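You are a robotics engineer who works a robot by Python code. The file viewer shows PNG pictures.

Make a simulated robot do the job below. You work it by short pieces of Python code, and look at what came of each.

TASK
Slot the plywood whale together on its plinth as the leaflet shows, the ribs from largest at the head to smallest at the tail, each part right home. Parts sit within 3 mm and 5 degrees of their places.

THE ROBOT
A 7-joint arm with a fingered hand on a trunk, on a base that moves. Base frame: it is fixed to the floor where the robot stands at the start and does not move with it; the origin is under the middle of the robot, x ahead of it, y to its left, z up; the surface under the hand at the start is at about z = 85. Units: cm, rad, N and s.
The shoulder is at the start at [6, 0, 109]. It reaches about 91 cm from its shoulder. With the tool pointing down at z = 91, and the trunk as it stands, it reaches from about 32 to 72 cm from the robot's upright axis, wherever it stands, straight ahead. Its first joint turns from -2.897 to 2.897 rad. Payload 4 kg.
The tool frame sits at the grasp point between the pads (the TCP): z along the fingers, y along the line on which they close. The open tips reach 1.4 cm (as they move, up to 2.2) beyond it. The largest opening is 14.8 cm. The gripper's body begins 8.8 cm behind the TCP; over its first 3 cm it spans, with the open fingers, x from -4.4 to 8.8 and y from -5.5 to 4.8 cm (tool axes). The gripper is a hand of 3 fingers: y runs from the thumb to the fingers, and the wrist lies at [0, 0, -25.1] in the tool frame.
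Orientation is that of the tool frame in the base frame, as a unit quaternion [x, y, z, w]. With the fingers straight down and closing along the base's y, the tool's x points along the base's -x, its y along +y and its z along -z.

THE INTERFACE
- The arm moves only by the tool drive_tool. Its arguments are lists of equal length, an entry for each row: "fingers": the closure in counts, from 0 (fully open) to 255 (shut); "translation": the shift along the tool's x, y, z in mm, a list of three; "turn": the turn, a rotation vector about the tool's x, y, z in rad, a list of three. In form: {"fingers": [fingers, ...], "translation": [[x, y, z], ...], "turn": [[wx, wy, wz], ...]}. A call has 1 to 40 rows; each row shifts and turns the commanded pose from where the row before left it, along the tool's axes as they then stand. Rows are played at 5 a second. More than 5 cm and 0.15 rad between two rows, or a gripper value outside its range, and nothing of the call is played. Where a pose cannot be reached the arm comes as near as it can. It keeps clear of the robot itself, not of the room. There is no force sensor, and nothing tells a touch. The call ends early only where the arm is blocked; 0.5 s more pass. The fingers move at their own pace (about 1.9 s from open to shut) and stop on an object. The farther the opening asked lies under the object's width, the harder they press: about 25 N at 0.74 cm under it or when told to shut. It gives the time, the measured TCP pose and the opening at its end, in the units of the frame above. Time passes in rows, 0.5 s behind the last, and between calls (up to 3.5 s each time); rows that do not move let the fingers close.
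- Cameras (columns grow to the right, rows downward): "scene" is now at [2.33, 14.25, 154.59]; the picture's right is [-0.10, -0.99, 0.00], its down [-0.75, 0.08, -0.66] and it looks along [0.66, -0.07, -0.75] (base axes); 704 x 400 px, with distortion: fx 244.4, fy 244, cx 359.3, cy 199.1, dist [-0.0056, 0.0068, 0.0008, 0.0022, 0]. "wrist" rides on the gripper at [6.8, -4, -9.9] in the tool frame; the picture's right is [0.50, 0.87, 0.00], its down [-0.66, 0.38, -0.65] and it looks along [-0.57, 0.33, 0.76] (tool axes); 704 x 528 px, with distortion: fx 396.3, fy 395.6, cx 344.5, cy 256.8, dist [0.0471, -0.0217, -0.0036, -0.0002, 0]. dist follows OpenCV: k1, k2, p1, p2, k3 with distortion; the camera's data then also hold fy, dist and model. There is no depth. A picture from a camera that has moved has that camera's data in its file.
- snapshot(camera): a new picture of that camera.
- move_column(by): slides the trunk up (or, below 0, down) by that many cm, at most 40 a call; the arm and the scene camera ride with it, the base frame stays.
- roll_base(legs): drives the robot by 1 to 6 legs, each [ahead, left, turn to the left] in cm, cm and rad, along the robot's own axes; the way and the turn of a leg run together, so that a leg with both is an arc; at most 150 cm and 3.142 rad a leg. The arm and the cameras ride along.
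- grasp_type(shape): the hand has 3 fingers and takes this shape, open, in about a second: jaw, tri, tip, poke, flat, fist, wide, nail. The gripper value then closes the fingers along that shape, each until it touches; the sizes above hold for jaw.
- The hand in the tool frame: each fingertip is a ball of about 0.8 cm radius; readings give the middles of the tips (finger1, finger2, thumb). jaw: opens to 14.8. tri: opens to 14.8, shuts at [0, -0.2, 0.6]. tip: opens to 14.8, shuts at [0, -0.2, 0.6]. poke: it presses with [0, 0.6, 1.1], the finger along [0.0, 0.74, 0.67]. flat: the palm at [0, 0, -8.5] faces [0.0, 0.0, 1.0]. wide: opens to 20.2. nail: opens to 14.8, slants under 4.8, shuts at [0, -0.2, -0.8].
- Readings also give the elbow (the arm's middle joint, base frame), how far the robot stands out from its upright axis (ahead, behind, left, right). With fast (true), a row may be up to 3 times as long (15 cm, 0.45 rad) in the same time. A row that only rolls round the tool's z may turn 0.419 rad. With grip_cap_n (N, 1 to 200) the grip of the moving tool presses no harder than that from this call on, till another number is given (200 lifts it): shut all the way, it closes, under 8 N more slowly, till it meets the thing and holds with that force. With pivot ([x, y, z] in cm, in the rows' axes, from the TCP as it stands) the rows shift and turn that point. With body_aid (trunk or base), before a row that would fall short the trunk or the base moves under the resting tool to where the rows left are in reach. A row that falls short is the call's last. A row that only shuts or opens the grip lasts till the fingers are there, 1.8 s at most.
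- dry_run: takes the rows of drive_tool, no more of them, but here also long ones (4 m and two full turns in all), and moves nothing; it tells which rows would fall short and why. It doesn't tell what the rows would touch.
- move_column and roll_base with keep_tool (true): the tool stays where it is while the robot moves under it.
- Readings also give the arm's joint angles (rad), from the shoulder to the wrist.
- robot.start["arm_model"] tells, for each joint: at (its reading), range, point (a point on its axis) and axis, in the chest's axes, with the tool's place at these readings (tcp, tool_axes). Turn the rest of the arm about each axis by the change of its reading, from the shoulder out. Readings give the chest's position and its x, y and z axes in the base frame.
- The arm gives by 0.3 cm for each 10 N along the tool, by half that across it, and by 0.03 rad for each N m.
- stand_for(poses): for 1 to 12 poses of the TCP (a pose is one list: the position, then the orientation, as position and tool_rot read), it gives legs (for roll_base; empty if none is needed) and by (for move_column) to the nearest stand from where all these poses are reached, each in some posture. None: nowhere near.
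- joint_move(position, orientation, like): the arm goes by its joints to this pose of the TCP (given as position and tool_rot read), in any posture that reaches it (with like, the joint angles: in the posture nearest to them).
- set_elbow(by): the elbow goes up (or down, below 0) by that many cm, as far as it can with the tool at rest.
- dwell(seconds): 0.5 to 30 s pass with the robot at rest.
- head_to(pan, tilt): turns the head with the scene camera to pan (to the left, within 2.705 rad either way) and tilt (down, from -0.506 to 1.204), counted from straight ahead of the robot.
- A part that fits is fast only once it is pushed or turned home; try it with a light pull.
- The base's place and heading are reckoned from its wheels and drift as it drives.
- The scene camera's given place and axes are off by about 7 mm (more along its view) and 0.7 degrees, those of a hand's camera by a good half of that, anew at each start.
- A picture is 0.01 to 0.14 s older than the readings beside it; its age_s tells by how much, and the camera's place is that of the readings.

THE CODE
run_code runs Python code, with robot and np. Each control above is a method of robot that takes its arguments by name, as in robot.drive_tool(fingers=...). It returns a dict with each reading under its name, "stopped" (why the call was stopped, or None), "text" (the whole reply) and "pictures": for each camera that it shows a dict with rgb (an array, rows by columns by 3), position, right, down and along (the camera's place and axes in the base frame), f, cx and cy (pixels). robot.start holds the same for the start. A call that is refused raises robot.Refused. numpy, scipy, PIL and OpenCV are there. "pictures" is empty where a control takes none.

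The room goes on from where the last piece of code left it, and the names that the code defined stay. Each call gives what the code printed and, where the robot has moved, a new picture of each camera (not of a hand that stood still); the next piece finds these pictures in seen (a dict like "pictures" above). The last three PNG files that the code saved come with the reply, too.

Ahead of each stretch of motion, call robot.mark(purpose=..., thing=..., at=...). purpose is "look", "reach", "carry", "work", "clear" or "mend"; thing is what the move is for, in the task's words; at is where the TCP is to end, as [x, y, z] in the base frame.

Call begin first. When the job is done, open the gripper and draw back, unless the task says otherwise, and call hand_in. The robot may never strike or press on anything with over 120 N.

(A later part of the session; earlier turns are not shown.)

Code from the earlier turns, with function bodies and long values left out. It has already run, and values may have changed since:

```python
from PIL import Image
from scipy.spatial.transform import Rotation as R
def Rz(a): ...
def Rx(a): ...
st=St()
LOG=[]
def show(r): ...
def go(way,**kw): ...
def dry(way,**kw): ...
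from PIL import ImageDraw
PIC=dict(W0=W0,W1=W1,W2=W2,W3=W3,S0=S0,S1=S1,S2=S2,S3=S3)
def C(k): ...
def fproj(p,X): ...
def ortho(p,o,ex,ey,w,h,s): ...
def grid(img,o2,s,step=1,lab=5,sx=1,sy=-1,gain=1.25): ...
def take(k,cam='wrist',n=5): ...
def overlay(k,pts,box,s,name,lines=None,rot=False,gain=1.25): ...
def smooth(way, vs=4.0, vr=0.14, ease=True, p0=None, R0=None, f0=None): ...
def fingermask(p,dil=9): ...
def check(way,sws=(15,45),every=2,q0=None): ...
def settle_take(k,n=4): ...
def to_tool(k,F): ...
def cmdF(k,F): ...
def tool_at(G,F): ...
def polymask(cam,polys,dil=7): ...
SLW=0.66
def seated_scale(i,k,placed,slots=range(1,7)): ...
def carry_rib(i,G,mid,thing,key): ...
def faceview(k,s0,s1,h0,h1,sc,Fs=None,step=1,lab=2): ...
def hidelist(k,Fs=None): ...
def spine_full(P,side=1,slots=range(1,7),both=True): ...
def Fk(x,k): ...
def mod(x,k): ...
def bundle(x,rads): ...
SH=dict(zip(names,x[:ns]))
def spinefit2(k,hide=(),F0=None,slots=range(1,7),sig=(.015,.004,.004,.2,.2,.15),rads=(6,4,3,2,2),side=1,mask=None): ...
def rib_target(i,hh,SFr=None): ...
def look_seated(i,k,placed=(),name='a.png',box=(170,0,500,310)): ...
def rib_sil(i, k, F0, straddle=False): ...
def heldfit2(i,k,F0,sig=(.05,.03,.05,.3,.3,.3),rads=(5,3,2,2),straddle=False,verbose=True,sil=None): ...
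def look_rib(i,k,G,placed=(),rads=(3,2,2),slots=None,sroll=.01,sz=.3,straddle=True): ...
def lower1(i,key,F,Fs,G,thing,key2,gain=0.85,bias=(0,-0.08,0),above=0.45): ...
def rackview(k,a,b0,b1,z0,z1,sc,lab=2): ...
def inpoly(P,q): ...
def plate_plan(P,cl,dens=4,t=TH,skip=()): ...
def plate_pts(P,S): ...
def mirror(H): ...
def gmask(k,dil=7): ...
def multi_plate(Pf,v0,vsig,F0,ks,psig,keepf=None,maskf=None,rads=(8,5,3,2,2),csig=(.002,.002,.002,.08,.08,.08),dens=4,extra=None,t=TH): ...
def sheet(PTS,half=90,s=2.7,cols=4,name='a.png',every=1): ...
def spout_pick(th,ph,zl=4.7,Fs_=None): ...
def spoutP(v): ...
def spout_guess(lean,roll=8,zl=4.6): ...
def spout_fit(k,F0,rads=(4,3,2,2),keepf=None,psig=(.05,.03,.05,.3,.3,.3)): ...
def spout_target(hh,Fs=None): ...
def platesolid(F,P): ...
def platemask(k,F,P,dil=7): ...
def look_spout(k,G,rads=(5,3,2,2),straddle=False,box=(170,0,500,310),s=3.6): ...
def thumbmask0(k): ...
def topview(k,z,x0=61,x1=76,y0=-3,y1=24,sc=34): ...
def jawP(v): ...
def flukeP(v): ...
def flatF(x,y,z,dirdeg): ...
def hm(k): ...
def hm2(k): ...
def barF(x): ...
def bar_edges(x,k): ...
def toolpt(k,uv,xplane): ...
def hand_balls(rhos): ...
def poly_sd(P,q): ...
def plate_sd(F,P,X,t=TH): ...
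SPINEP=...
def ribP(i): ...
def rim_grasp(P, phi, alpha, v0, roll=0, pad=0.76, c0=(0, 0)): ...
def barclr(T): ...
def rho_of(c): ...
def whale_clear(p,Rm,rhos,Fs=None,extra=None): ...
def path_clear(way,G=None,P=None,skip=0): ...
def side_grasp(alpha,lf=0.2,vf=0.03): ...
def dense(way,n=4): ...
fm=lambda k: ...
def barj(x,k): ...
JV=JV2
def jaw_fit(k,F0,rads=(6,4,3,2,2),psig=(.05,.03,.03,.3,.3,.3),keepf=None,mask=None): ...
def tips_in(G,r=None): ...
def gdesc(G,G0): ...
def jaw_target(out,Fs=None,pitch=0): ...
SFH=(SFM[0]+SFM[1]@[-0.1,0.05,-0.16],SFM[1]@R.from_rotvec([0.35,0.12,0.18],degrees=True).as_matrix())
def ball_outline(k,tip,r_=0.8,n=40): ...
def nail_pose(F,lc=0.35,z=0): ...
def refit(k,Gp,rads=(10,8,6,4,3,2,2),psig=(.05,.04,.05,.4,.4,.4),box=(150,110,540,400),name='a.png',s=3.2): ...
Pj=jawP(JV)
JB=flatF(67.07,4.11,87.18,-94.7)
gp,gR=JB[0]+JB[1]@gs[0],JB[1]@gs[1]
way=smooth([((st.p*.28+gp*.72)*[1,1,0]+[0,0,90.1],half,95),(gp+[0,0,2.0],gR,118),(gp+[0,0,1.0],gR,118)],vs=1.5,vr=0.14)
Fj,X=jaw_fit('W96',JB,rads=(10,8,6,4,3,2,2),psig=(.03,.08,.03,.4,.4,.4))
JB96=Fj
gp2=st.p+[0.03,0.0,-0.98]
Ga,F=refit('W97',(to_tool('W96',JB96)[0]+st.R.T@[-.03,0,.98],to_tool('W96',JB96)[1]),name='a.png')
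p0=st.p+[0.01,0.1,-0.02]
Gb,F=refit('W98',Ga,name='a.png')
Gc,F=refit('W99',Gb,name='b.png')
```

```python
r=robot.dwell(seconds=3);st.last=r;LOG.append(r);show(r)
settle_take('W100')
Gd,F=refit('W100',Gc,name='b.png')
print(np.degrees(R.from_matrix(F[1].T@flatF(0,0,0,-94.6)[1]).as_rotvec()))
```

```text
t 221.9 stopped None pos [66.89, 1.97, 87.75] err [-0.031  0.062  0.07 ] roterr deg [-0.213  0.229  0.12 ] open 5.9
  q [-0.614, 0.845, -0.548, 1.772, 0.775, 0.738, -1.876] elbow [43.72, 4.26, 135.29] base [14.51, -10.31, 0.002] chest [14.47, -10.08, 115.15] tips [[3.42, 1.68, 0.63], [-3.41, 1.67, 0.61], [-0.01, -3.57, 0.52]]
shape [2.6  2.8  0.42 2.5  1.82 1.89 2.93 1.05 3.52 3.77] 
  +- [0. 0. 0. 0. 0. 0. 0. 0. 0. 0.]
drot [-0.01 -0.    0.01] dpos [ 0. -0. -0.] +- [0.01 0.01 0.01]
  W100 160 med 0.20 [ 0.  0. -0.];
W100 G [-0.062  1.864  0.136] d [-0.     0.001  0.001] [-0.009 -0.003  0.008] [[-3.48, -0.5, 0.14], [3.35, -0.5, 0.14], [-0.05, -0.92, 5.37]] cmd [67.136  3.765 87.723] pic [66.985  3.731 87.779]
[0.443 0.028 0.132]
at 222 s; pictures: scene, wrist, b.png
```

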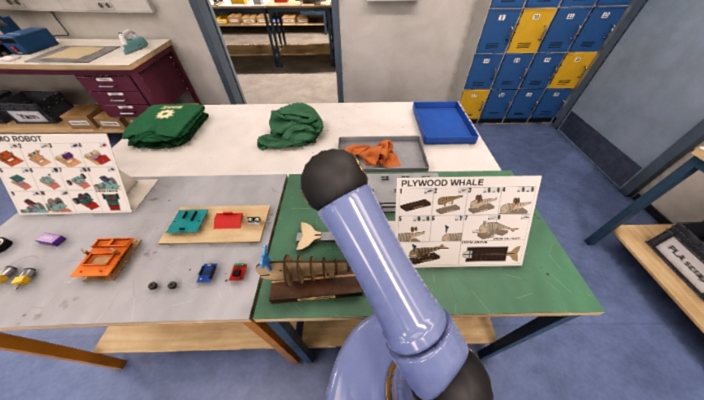

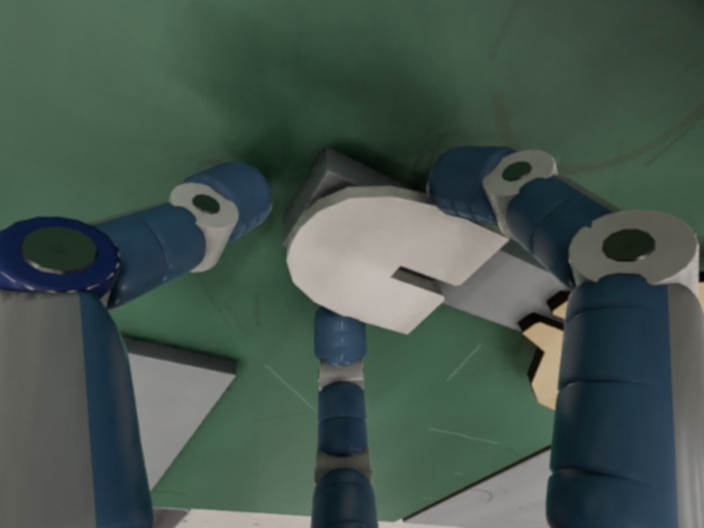

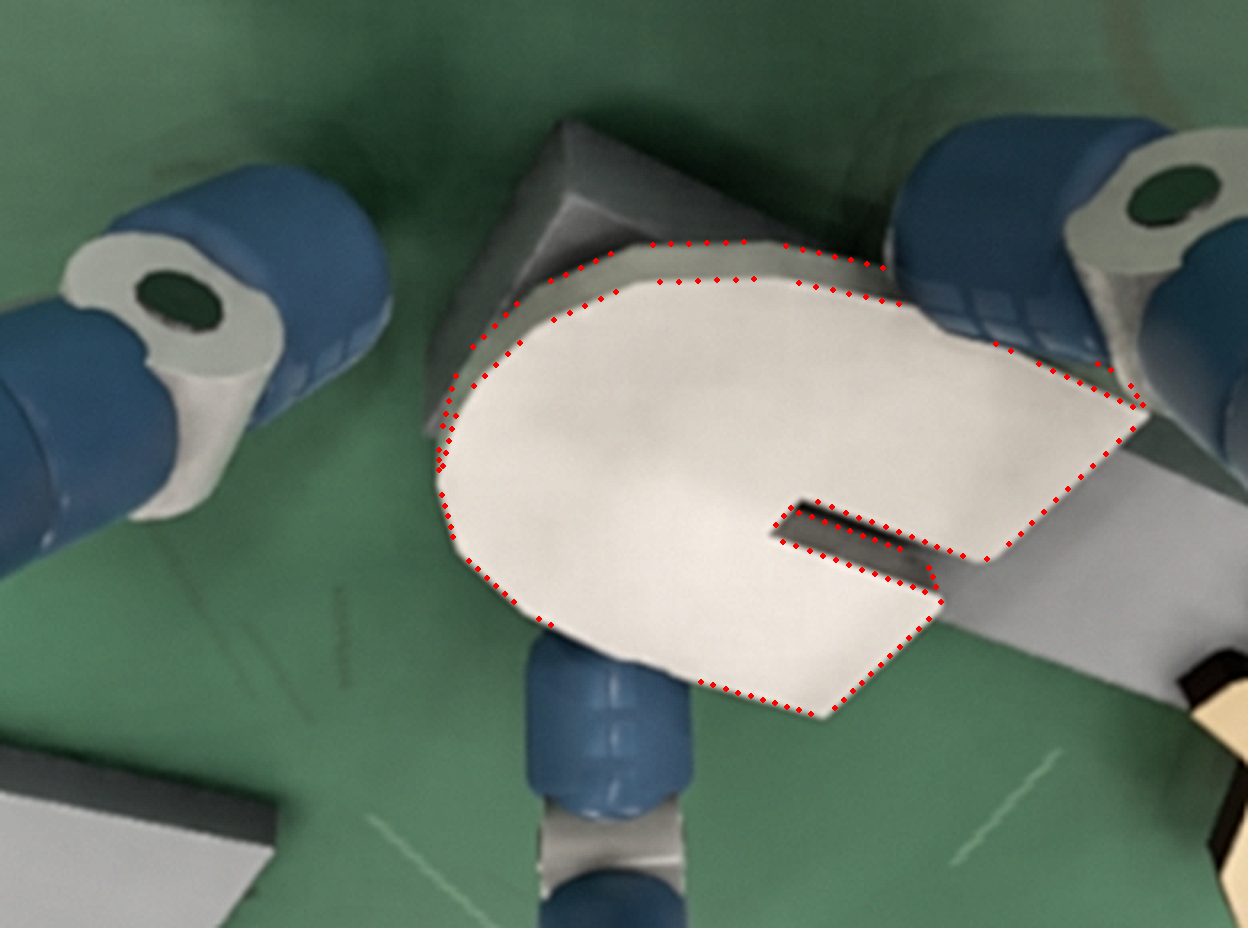

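```python
GJ=Gd
hp,hR=tool_at(GJ,jaw_target(3.07+JV[0]+0.9,SFH));print(hp)
gp,gR=st.p.copy(),st.R.copy()
way=smooth([(gp+[.3,.8,3.0],Rz(-6)@gR,158),((69.5,13,93.5),Rz(-55)@gR,158),((68,28,95),Rz(-112)@gR,158),((59,37,95),Rz(-160)@gR,158),(hp+[.5,2,.3],hR,158),(hp,hR,158)],vs=2.8,vr=0.13)
print(len(way));path_clear(way,GJ,Pj);dry(way)
print(check(way))
def lean_pose(out,da,G=None,Fs=None):
    G=GJ if G is None else G
    Ft=jaw_target(out,SFH if Fs is None else Fs);p,Rm=tool_at(G,Ft)
    piv=Ft[0]+Ft[1]@[0,-0.1,0.1];Q=Ft[1]@Rx(da)@Ft[1].T
    return piv+Q@(p-piv),Q@Rm
for out in (3.07,2.0,1.5,1.0,0.5,0):
    print(out,[(da,whale_clear(*lean_pose(out,da),[3.85,3.85,3.6],SFH)['spout']) for da in (0,4,8,12,16)])
```

```text
[51.896 33.926 93.67 ]
27
{'spout': (5.31, 'palm', 26), 'spine': (0.81, 'part', 26), 'ribs': (6.11, 'f3.1', 11), 'table': (1.91, 'f3.0', 0), 'leaf': (7.96, 'cam', 0)}
27 rows: every row is in reach
fingertips at the last pose, as now bent (base frame): [[55.2, 32.1, 93.2], [48.4, 32.3, 93.2], [51.9, 37.4, 92.9]]
sw 15 arm clr 9.4 hand clr 8.0 ikerr 0.00 maxreach 63.2 q [-1.185  0.874 -0.344  1.356  0.243  1.03   2.408]
sw 45 arm clr 9.4 hand clr 8.0 ikerr 0.00 maxreach 63.2 q [-1.495  1.067 -0.938  1.356  0.794  1.196  2.087]
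None
3.07 [(0, (1.9, 'palm')), (4, (2.56, 'palm')), (8, (3.23, 'palm')), (12, (3.9, 'palm')), (16, (4.49, 'f2.0'))]
2.0 [(0, (0.83, 'palm')), (4, (1.49, 'palm')), (8, (2.16, 'palm')), (12, (2.83, 'palm')), (16, (3.49, 'palm'))]
1.5 [(0, (0.33, 'palm')), (4, (0.99, 'palm')), (8, (1.66, 'palm')), (12, (2.33, 'palm')), (16, (2.99, 'palm'))]
1.0 [(0, (-0.17, 'palm')), (4, (0.49, 'palm')), (8, (1.16, 'palm')), (12, (1.83, 'palm')), (16, (2.49, 'palm'))]
0.5 [(0, (-0.67, 'palm')), (4, (-0.01, 'palm')), (8, (0.66, 'palm')), (12, (1.33, 'palm')), (16, (1.99, 'palm'))]
0 [(0, (-1.06, 'palm')), (4, (-0.51, 'palm')), (8, (0.16, 'palm')), (12, (0.83, 'palm')), (16, (1.49, 'palm'))]
at 222 s; pictures: scene, wrist
```

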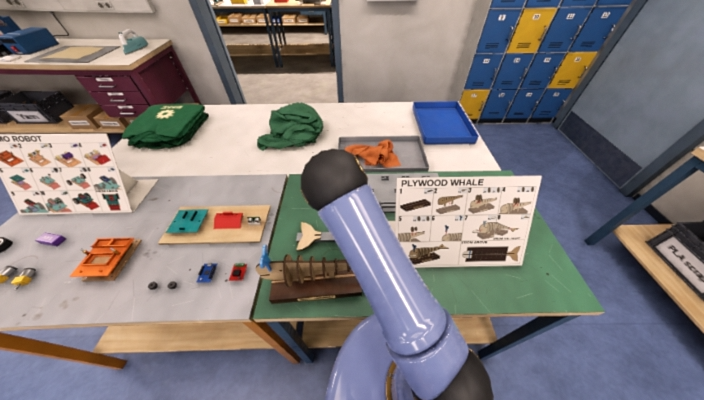

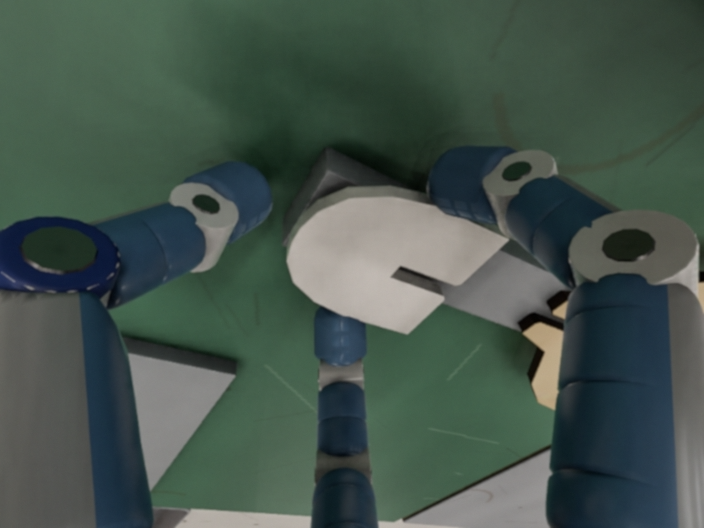

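```python
robot.mark(purpose='carry',thing='jaw',at=hp.round(1).tolist())
r=go(way)
settle_take('W101')
Ge,F=refit('W101',GJ,box=(0,0,704,528),s=1.8)
```

```text
t 228.0 stopped None pos [51.8, 33.97, 93.68] err [-0.096  0.044  0.01 ] roterr deg [-0.12   0.06   0.193] open 5.9
  q [-1.59, 1.22, -1.199, 1.358, 1.045, 1.337, 1.969] elbow [23.0, 22.19, 125.51] base [14.51, -10.31, 0.002] chest [14.37, -10.14, 115.43] tips [[3.42, 1.68, 0.63], [-3.41, 1.67, 0.61], [-0.01, -3.57, 0.52]]
shape [2.6  2.8  0.42 2.5  1.82 1.89 2.93 1.05 3.52 3.77] 
  +- [0. 0. 0. 0. 0. 0. 0. 0. 0. 0.]
drot [ 0.67 -0.46  0.1 ] dpos [ 0.01 -0.02 -0.01] +- [0.01 0.01 0.01]
  W101 150 med 0.25 [-0. -0. -0.];
W101 G [-0.077  1.869  0.159] d [-0.015  0.005  0.022] [ 0.674 -0.459  0.101] [[-3.5, -0.47, 0.18], [3.33, -0.48, 0.13], [-0.02, -0.83, 5.39]] cmd [51.776 32.053 93.68 ] pic [51.666 32.032 93.764]
at 228 s; pictures: scene, wrist, a.png
```

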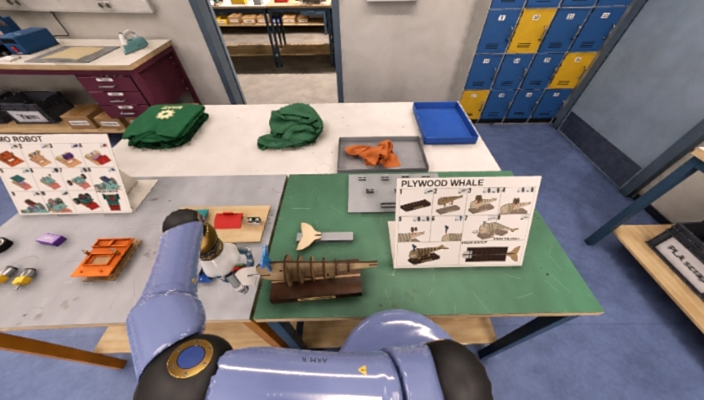

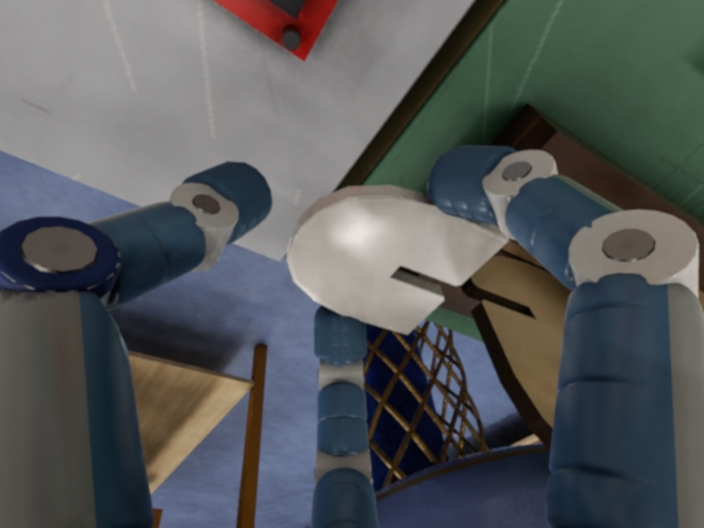

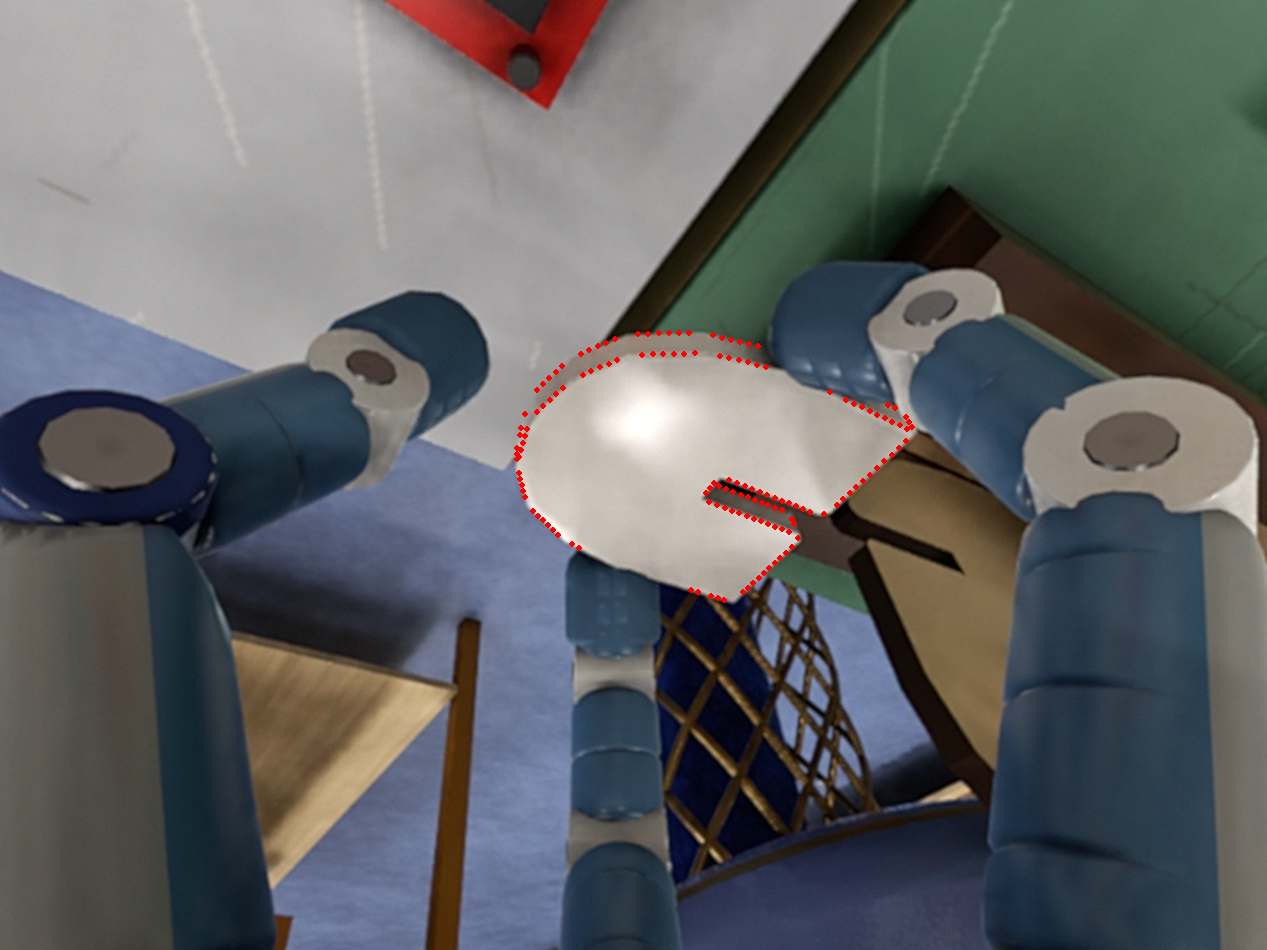

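```python
print(np.round(SPINEP,2).tolist()); print(SH)
take('S101','scene',n=12)
Xs=platesolid(SFH,SPINEP)
overlay('W101',Xs,(380,190,600,460),5,'a.png')
FJ101=F
Xj=platesolid(FJ101,Pj)
c=fproj(C('S101'),[SFH[0]+SFH[1]@[15.5,0,-1.25]])[0];print(c)
bx=(int(c[0])-36,int(c[1])-28,int(c[0])+28,int(c[1])+24)
a=overlay('S101',[],bx,14,None);b=overlay('S101',np.vstack([Xs,Xj]),bx,14,None)
im=Image.new('RGB',(a.width*2,a.height));im.paste(a,(0,0));im.paste(b,(a.width,0));im.save('b.png')
```

```text
[[-18.65, -1.15], [-16.1, -1.15], [-10.1, -1.87], [6.9, -4.7], [12.5, -4.55], [13.9, -4.0], [15.1, -3.1], [15.55, -2.0], [15.55, 2.2], [15.1, 3.6], [14.05, 4.7], [12.4, 5.35], [10.6, 5.5], [6.9, 5.3], [-10.1, 2.3], [-16.1, 1.5], [-18.65, 1.5]]
{'ps': np.float64(11.286613662757436), 'pb': np.float64(3.845182323713309), 'pt0': np.float64(5.367102882877505), 'pt1': np.float64(5.513831496783652), 'pt2': np.float64(5.320453466682767), 'pt3': np.float64(4.7363963542052545), 'ms': np.float64(12.433995934470397), 'mh': np.float64(-1.2530610474892039), 'fs': np.float64(15.565589440774849), 'c0': np.float64(-4.521280555877247), 'c1': np.float64(-3.994705900572081), 'ts': np.float64(-16.167699812443242), 'th': np.float64(0.18424489802083074), 'tt0': np.float64(1.5029150247136178), 'tt1': np.float64(2.2057964814685307), 'tb0': np.float64(-1.1471293200277246), 'tb1': np.float64(-1.8673048193182555), 'tb2': np.float64(-2.6717987764653075), 'r0': np.float64(-5.8739500075295785), 'r1': np.float64(-4.271558721495203), 'd4': np.float64(-0.007214024011829384), 'd5': np.float64(-0.015510344832489347), 'd6': np.float64(-0.02444223789176449), 'tend': -18.6}
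[259.289 274.296]
at 228 s; pictures: a.png, b.png
```

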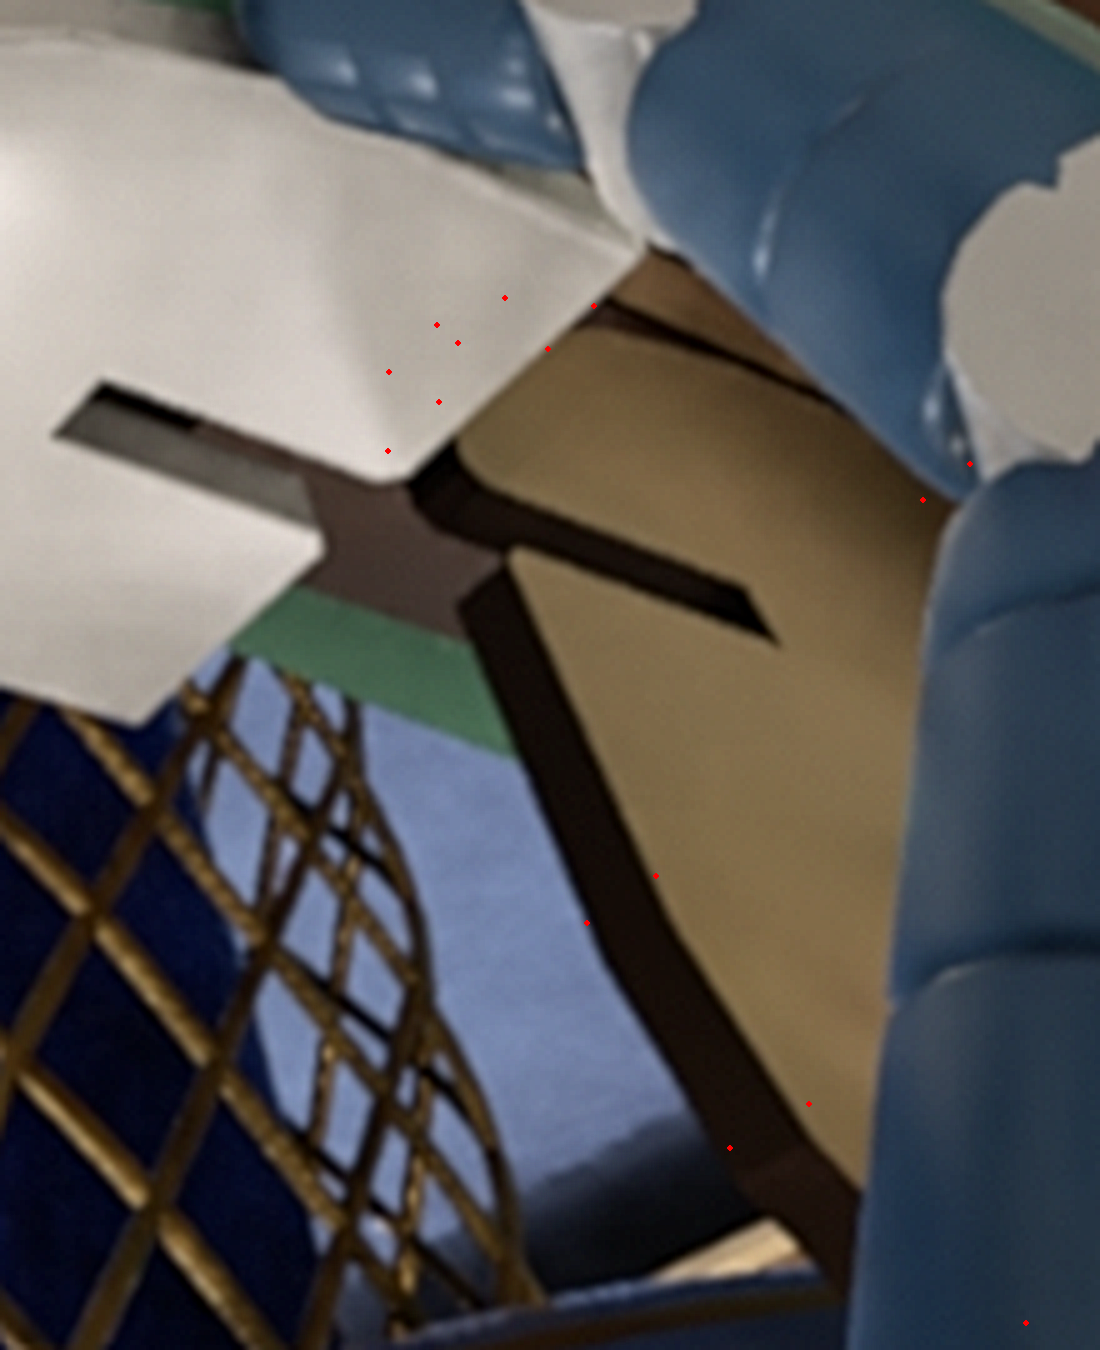

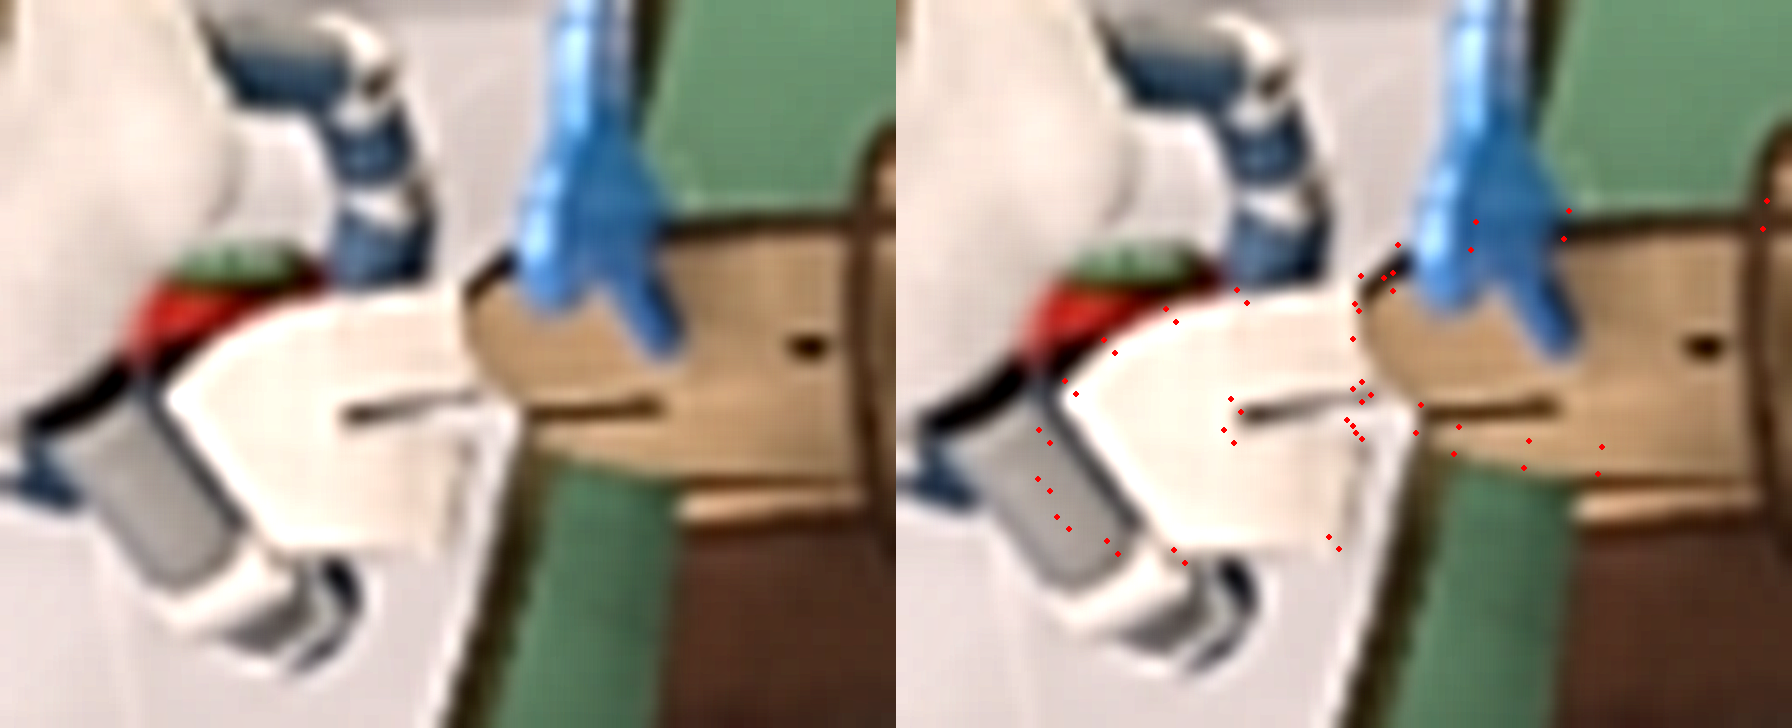

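```python
Xn=SFH[0]+SFH[1]@[14.0,0,-1.0]
ks=[]
for k in PIC:
    if k[0]!='W': continue
    c=C(k);d=(Xn-c['position'])@c['along']
    if d<3: continue
    q=fproj(c,[Xn])[0]
    if 20<q[0]<684 and 20<q[1]<508: ks.append((k,round(d,1),np.round(q).tolist(),np.round(SFH[1].T@(c['position']-Xn),1).tolist()))
for a in ks: print(a)
ims=[]
for k,d,q,_ in ks:
    h=int(400*5.5/d);bx=(int(q[0])-h,int(q[1])-h,int(q[0])+h,int(q[1])+h)
    im=Image.fromarray(C(k)['rgb']).crop(bx).resize((250,250),Image.LANCZOS);ImageDraw.Draw(im).text((3,3),k,fill='yellow');ims.append(im)
n=len(ims);cols=7;sh=Image.new('RGB',(250*cols,250*((n+cols-1)//cols)))
for i,im in enumerate(ims): sh.paste(im,(250*(i%cols),250*(i//cols)))
sh.save('a.png')
```

```text
('W0', np.float64(46.5), [578.0, 368.0], [-43.8, 20.2, 27.1])
('W8', np.float64(25.9), [233.0, 316.0], [-20.5, -3.6, 17.4])
('W9', np.float64(24.8), [233.0, 337.0], [-20.8, -2.6, 15.8])
('W10', np.float64(24.6), [234.0, 343.0], [-20.8, -2.8, 15.5])
('W11', np.float64(24.1), [228.0, 353.0], [-21.0, -2.7, 14.8])
('W12', np.float64(23.4), [226.0, 369.0], [-21.1, -2.8, 13.7])
('W13', np.float64(22.7), [217.0, 378.0], [-21.0, -2.4, 13.0])
('W14', np.float64(22.2), [217.0, 391.0], [-21.0, -2.8, 12.2])
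('W15', np.float64(20.8), [210.0, 424.0], [-20.9, -4.0, 10.4])
('W16', np.float64(21.0), [211.0, 415.0], [-20.7, -3.8, 10.8])
('W17', np.float64(22.2), [214.0, 389.0], [-20.9, -3.7, 12.3])
('W18', np.float64(22.1), [221.0, 391.0], [-21.0, -3.5, 11.8])
('W19', np.float64(20.7), [213.0, 427.0], [-21.0, -3.6, 9.8])
('W20', np.float64(21.1), [216.0, 417.0], [-21.0, -3.7, 10.4])
('W21', np.float64(28.6), [251.0, 282.0], [-20.9, -3.5, 20.3])
('W25', np.float64(28.3), [423.0, 145.0], [-9.7, 6.7, 27.4])
('W26', np.float64(23.5), [448.0, 180.0], [-10.0, 6.3, 21.7])
('W27', np.float64(22.4), [455.0, 195.0], [-10.2, 6.4, 20.2])
('W28', np.float64(21.2), [459.0, 210.0], [-9.8, 6.5, 18.8])
('W31', np.float64(27.6), [452.0, 157.0], [-14.3, 6.7, 24.7])
('W32', np.float64(24.4), [480.0, 200.0], [-14.8, 7.1, 20.2])
('W33', np.float64(23.0), [491.0, 208.0], [-14.6, 7.0, 18.6])
('W34', np.float64(22.1), [499.0, 222.0], [-14.3, 7.1, 17.7])
('W37', np.float64(27.0), [510.0, 188.0], [-17.8, 7.1, 22.5])
('W38', np.float64(23.9), [540.0, 225.0], [-17.5, 7.1, 18.8])
('W39', np.float64(22.7), [549.0, 249.0], [-17.7, 7.1, 17.0])
('W40', np.float64(22.7), [549.0, 248.0], [-17.6, 7.1, 17.0])
('W41', np.float64(22.8), [566.0, 263.0], [-18.8, 7.2, 16.5])
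('W42', np.float64(22.3), [569.0, 265.0], [-18.8, 7.2, 15.7])
('W43', np.float64(22.8), [562.0, 263.0], [-18.8, 7.4, 16.3])
('W46', np.float64(25.8), [585.0, 246.0], [-20.5, 7.4, 20.7])
('W47', np.float64(23.4), [606.0, 280.0], [-20.4, 7.7, 17.4])
('W48', np.float64(22.7), [610.0, 293.0], [-20.6, 7.9, 16.1])
('W49', np.float64(23.0), [608.0, 282.0], [-20.6, 7.7, 16.7])
('W50', np.float64(22.9), [606.0, 283.0], [-20.4, 7.7, 16.6])
('W51', np.float64(22.7), [606.0, 291.0], [-20.3, 7.9, 16.1])
('W52', np.float64(22.5), [611.0, 290.0], [-20.3, 7.7, 16.0])
('W53', np.float64(22.5), [617.0, 292.0], [-20.7, 7.6, 16.0])
('W54', np.float64(22.5), [613.0, 291.0], [-20.5, 7.6, 16.0])
('W57', np.float64(27.3), [597.0, 259.0], [-24.8, 7.1, 19.4])
('W58', np.float64(25.0), [624.0, 293.0], [-24.5, 7.5, 16.5])
('W59', np.float64(24.2), [637.0, 305.0], [-24.7, 7.4, 15.4])
('W60', np.float64(24.2), [637.0, 305.0], [-24.7, 7.4, 15.4])
('W69', np.float64(23.3), [367.0, 72.0], [-7.3, 8.8, 23.0])
('W70', np.float64(21.8), [378.0, 97.0], [-6.9, 8.6, 20.8])
('W71', np.float64(21.5), [382.0, 106.0], [-7.1, 8.6, 20.1])
('W72', np.float64(20.6), [383.0, 116.0], [-7.0, 8.6, 19.0])
('W73', np.float64(20.6), [383.0, 115.0], [-7.0, 8.6, 19.0])
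('W74', np.float64(10.8), [583.0, 220.0], [-28.8, -8.5, 7.5])
('W77', np.float64(15.9), [500.0, 298.0], [12.0, -7.2, 9.9])
('W101', np.float64(15.6), [500.0, 305.0], [12.1, -6.9, 9.4])
at 228 s; pictures: a.png
```

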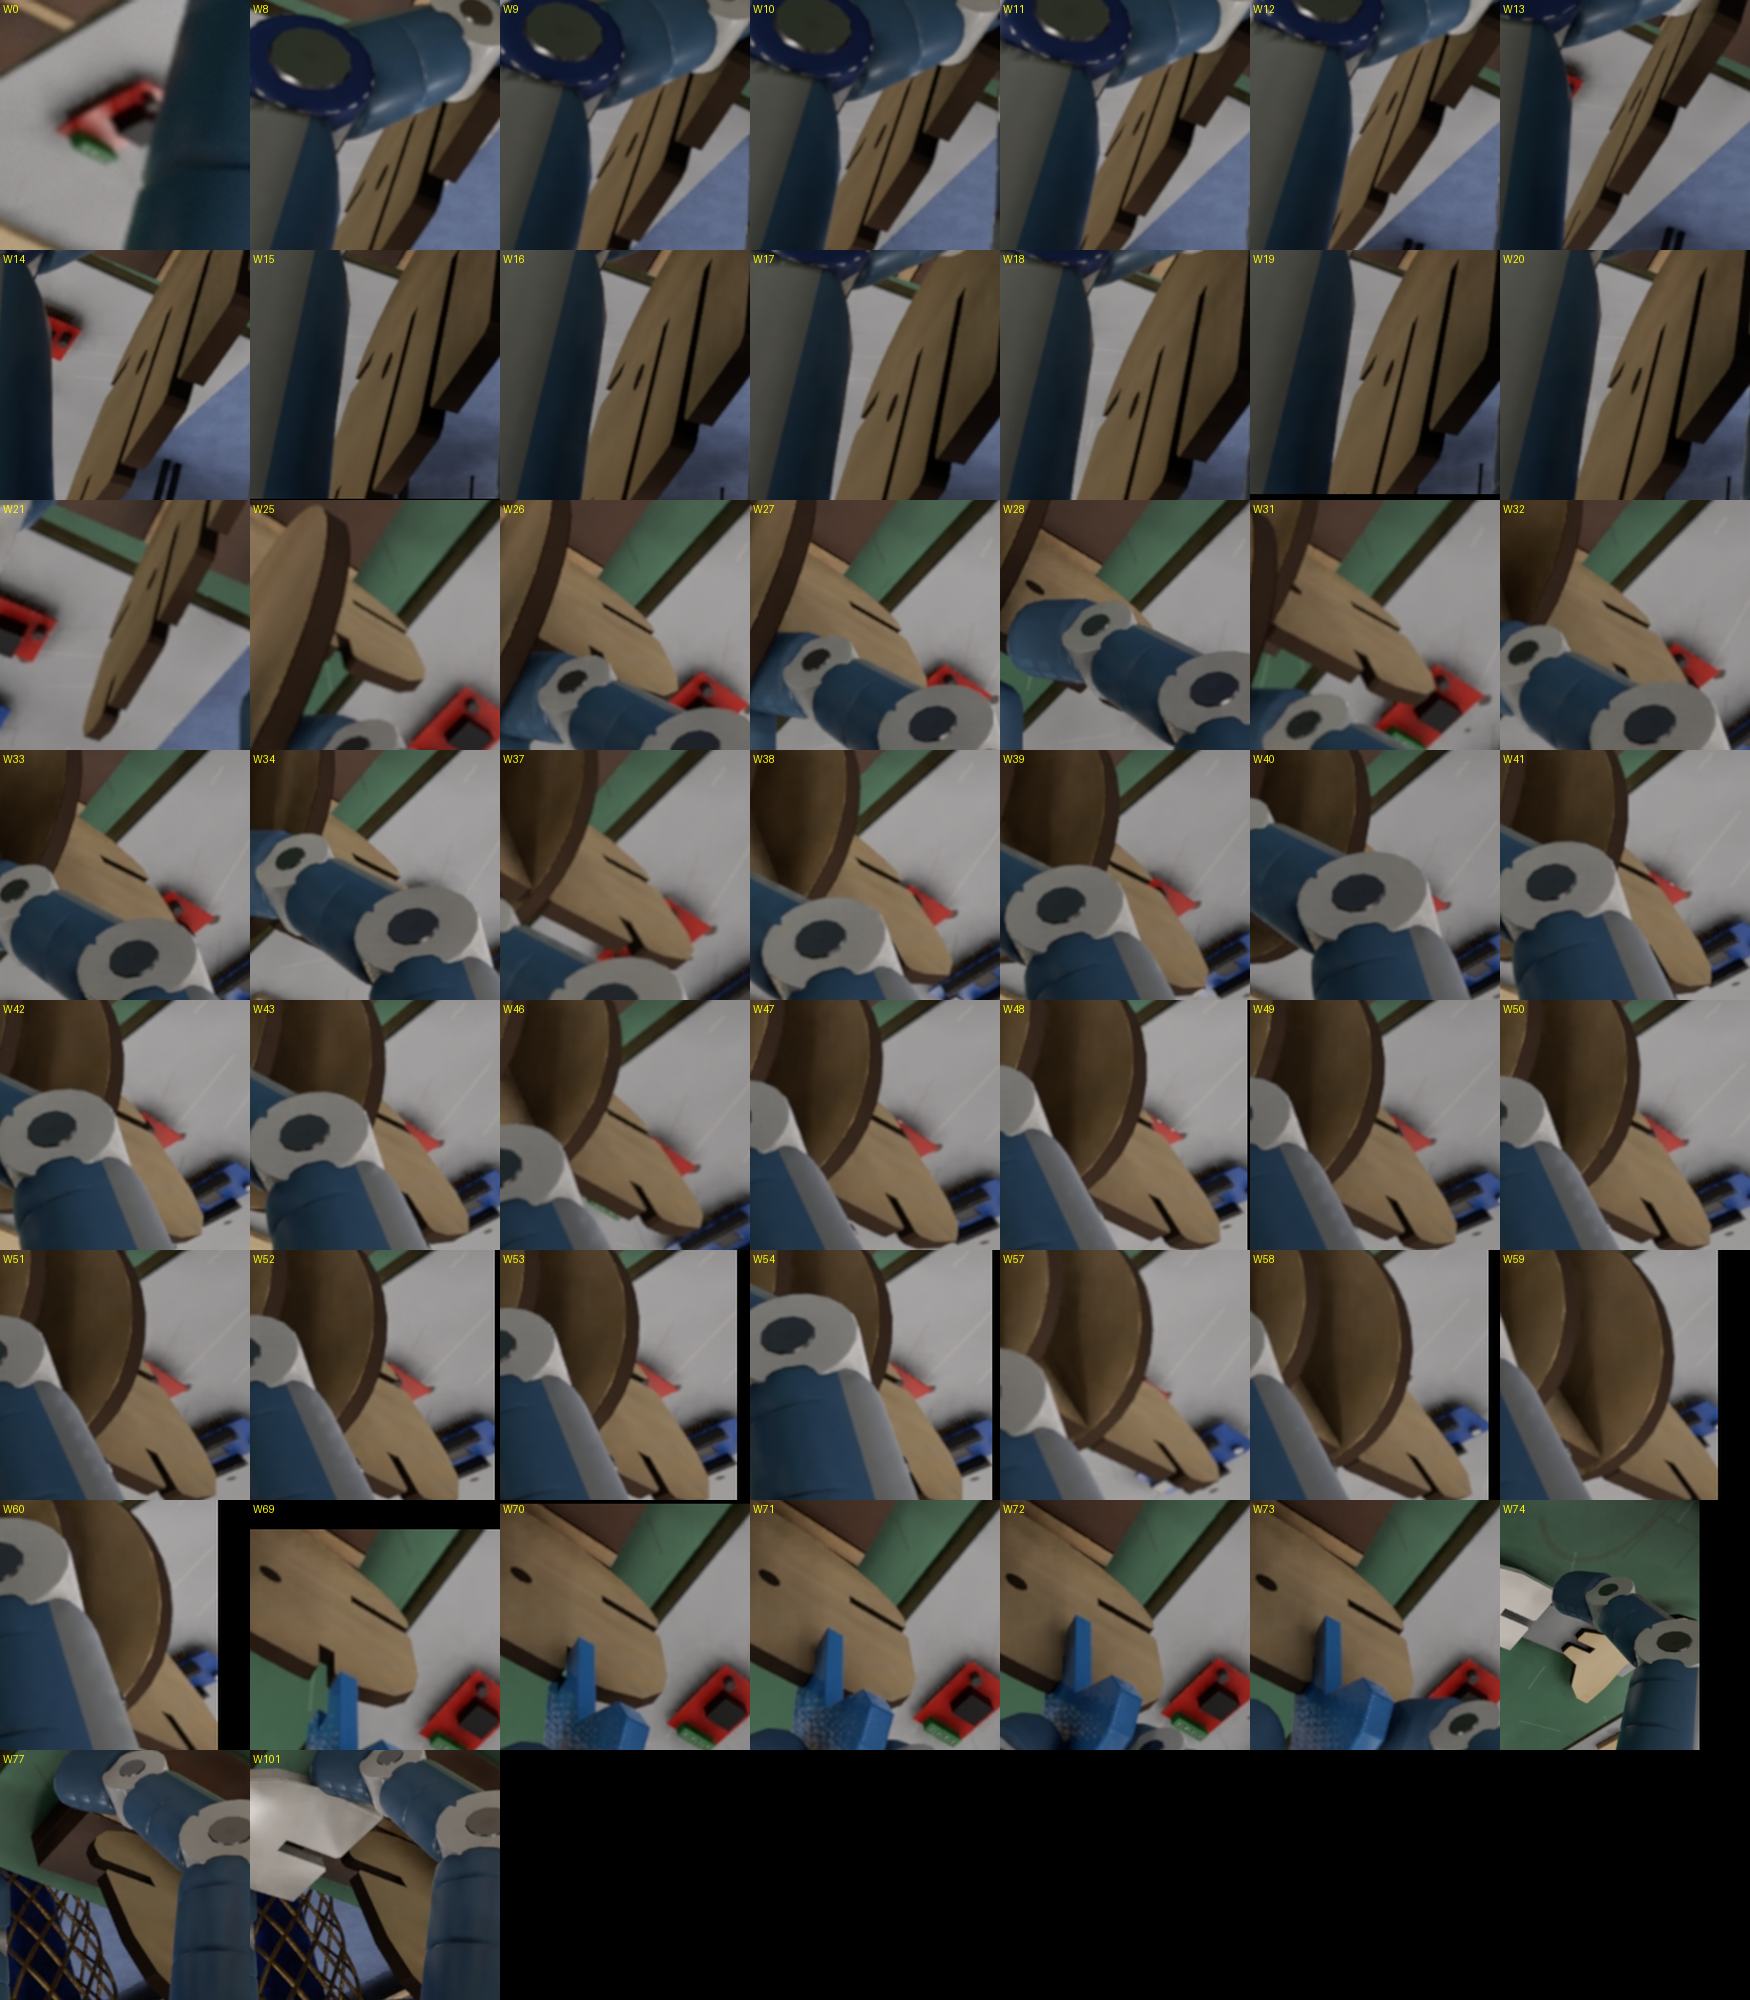

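```python
def fv(k,side,s0=10.5,s1=16.5,h0=-5.5,h1=6,sc=75,Fs=SFH):
    return grid(ortho(C(k),Fs[0]+Fs[1]@[s0,side*.3,h1],Fs[1][:,0],-Fs[1][:,2],s1-s0,h1-h0,sc),(s0,h1),sc,1,1,gain=1.5)
Image.fromarray(np.hstack([fv('W69',1),fv('W73',1),fv('W77',-1),fv('W101',-1)])).save('a.png')
```

```text
at 228 s; pictures: a.png
```

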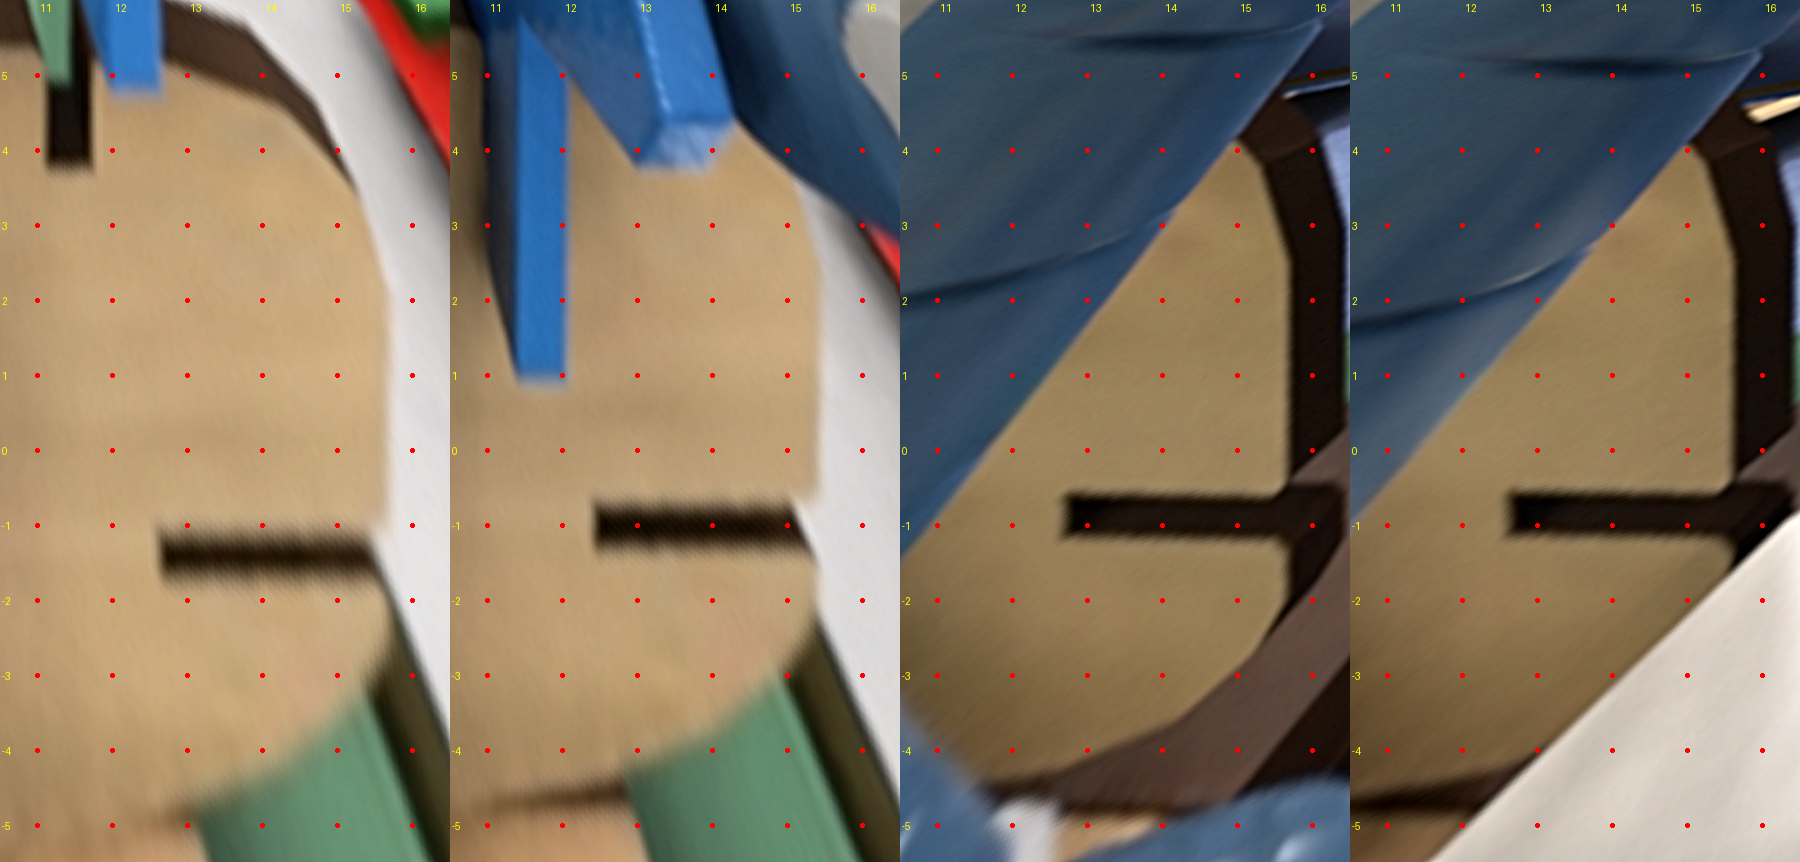

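```python
def noseP(v):
    ms,mh,fs,hA,sB,hB,sC,hC,hD,sE,hE,sF,hF,sG,hG=v;w=SLW/2;c=.15
    return np.array([(9,-4.7),(sG,hG),(sF,hF),(sE,hE),(fs,hD),(fs,mh-w-c),(fs-c,mh-w),(ms,mh-w),(ms,mh+w),(fs-c,mh+w),(fs,mh+w+c),(fs,hA),(sB,hB),(sC,hC),(12.4,5.3),(9,5.4)])
NV0=np.array([12.43,-1.25,15.55,2.2,15.1,3.6,14.05,4.7,-2.0,15.1,-3.1,14.0,-3.95,12.5,-4.55])
def keepn(X,S,k):
    i=S[:,1].astype(int);m=(X[:,0]>12.0)&(i<14)
    if k in('W70','W71','W72','W73'): m&=X[:,2]<2.8
    if k=='W69': m&=X[:,0]>12.3
    return m
def nmask(k):
    m=fingermask(PIC[k],7)
    if k in FJ: m=m|platemask(k,FJ[k],Pj) if False else m|polymask(C(k),[platesolid(FJ[k],Pj)])
    return m
```

```text
at 228 s; pictures: none, as the robot has not moved
```

```python
FJ={'W101':FJ101}
def nmask(k):
    m=fingermask(PIC[k],7)
    if k in FJ: m=m|platemask(k,FJ[k],Pj,5)
    return m
def keepn(X,S,k):
    i=S[:,1].astype(int);m=(X[:,0]>12.0)&(i<14)
    if k in('W70','W71','W72','W73'): m&=X[:,2]<2.8
    if k in('W25','W31'): m&=X[:,0]>12.3
    return m
F0=(SFH[0]+SFH[1]@[0,0.07,0.2],SFH[1])
ksn=['W69','W70','W71','W72','W73','W77','W101']
vs=np.full(15,.25);vs[:2]=.001
NV,FN,PTS,FK=multi_plate(noseP,NV0,vs,F0,ksn,(.02,.003,.003,.2,.2,.3),keepf=keepn,maskf=nmask,rads=(8,6,4,3,2,2),csig=(.002,.002,.002,.09,.09,.09),dens=5)
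def rel(Fs,Fj):
    # jaw slot-top in spine frame, relative to mouth
    o=Fs[1].T@(Fj[0]-Fs[0]);Rj=np.c_[Fs[1][:,1],Fs[1][:,2],Fs[1][:,0]]
    leg=Fs[1].T@(Fj[0]+Fj[1]@[0,0,-2.6]-Fs[0])
    return dict(out=round(o[0]-SH['ms'],2),n=round(o[1],2),dh=round(o[2]-SH['mh'],2),leg_n=round(leg[1],2),leg_dh=round(leg[2]-SH['mh'],2),pyr=np.round(R.from_matrix(Rj.T@Fj[1]).as_rotvec(degrees=True),2).tolist())
print(rel(FK['W101'],FJ101))
sheet(PTS,half=70,s=3,cols=4)
```

```text
shape [12.43 -1.25 15.47  2.18 15.08  3.48 14.09  4.6  -2.33 15.04 -3.09 13.98 -4.   12.36 -4.68] 
  +- [0.   0.   0.01 0.04 0.03 0.04 0.05 0.05 0.04 0.05 0.05 0.06 0.04 0.08 0.03]
drot [-0.07  0.23 -0.07] dpos [0.   0.03 0.07] +- [0.04 0.05 0.06]
  W69 107 med 0.06 [-0.07  0.06 -0.02];  W70 74 med 0.06 [-0.04  0.03 -0.07];  W71 74 med 0.05 [-0.02 -0.02 -0.01];  W72 74 med 0.06 [ 0.06 -0.04  0.02];  W73 74 med 0.05 [ 0.06 -0.04  0.03];  W77 101 med 0.09 [0.   0.02 0.  ];  W101 74 med 0.09 [ 0.02 -0.01  0.06];
{'out': np.float64(6.61), 'n': np.float64(0.06), 'dh': np.float64(-0.21), 'leg_n': np.float64(0.06), 'leg_dh': np.float64(-0.18), 'pyr': [0.5, -0.1, 0.01]}
at 228 s; pictures: a.png
```

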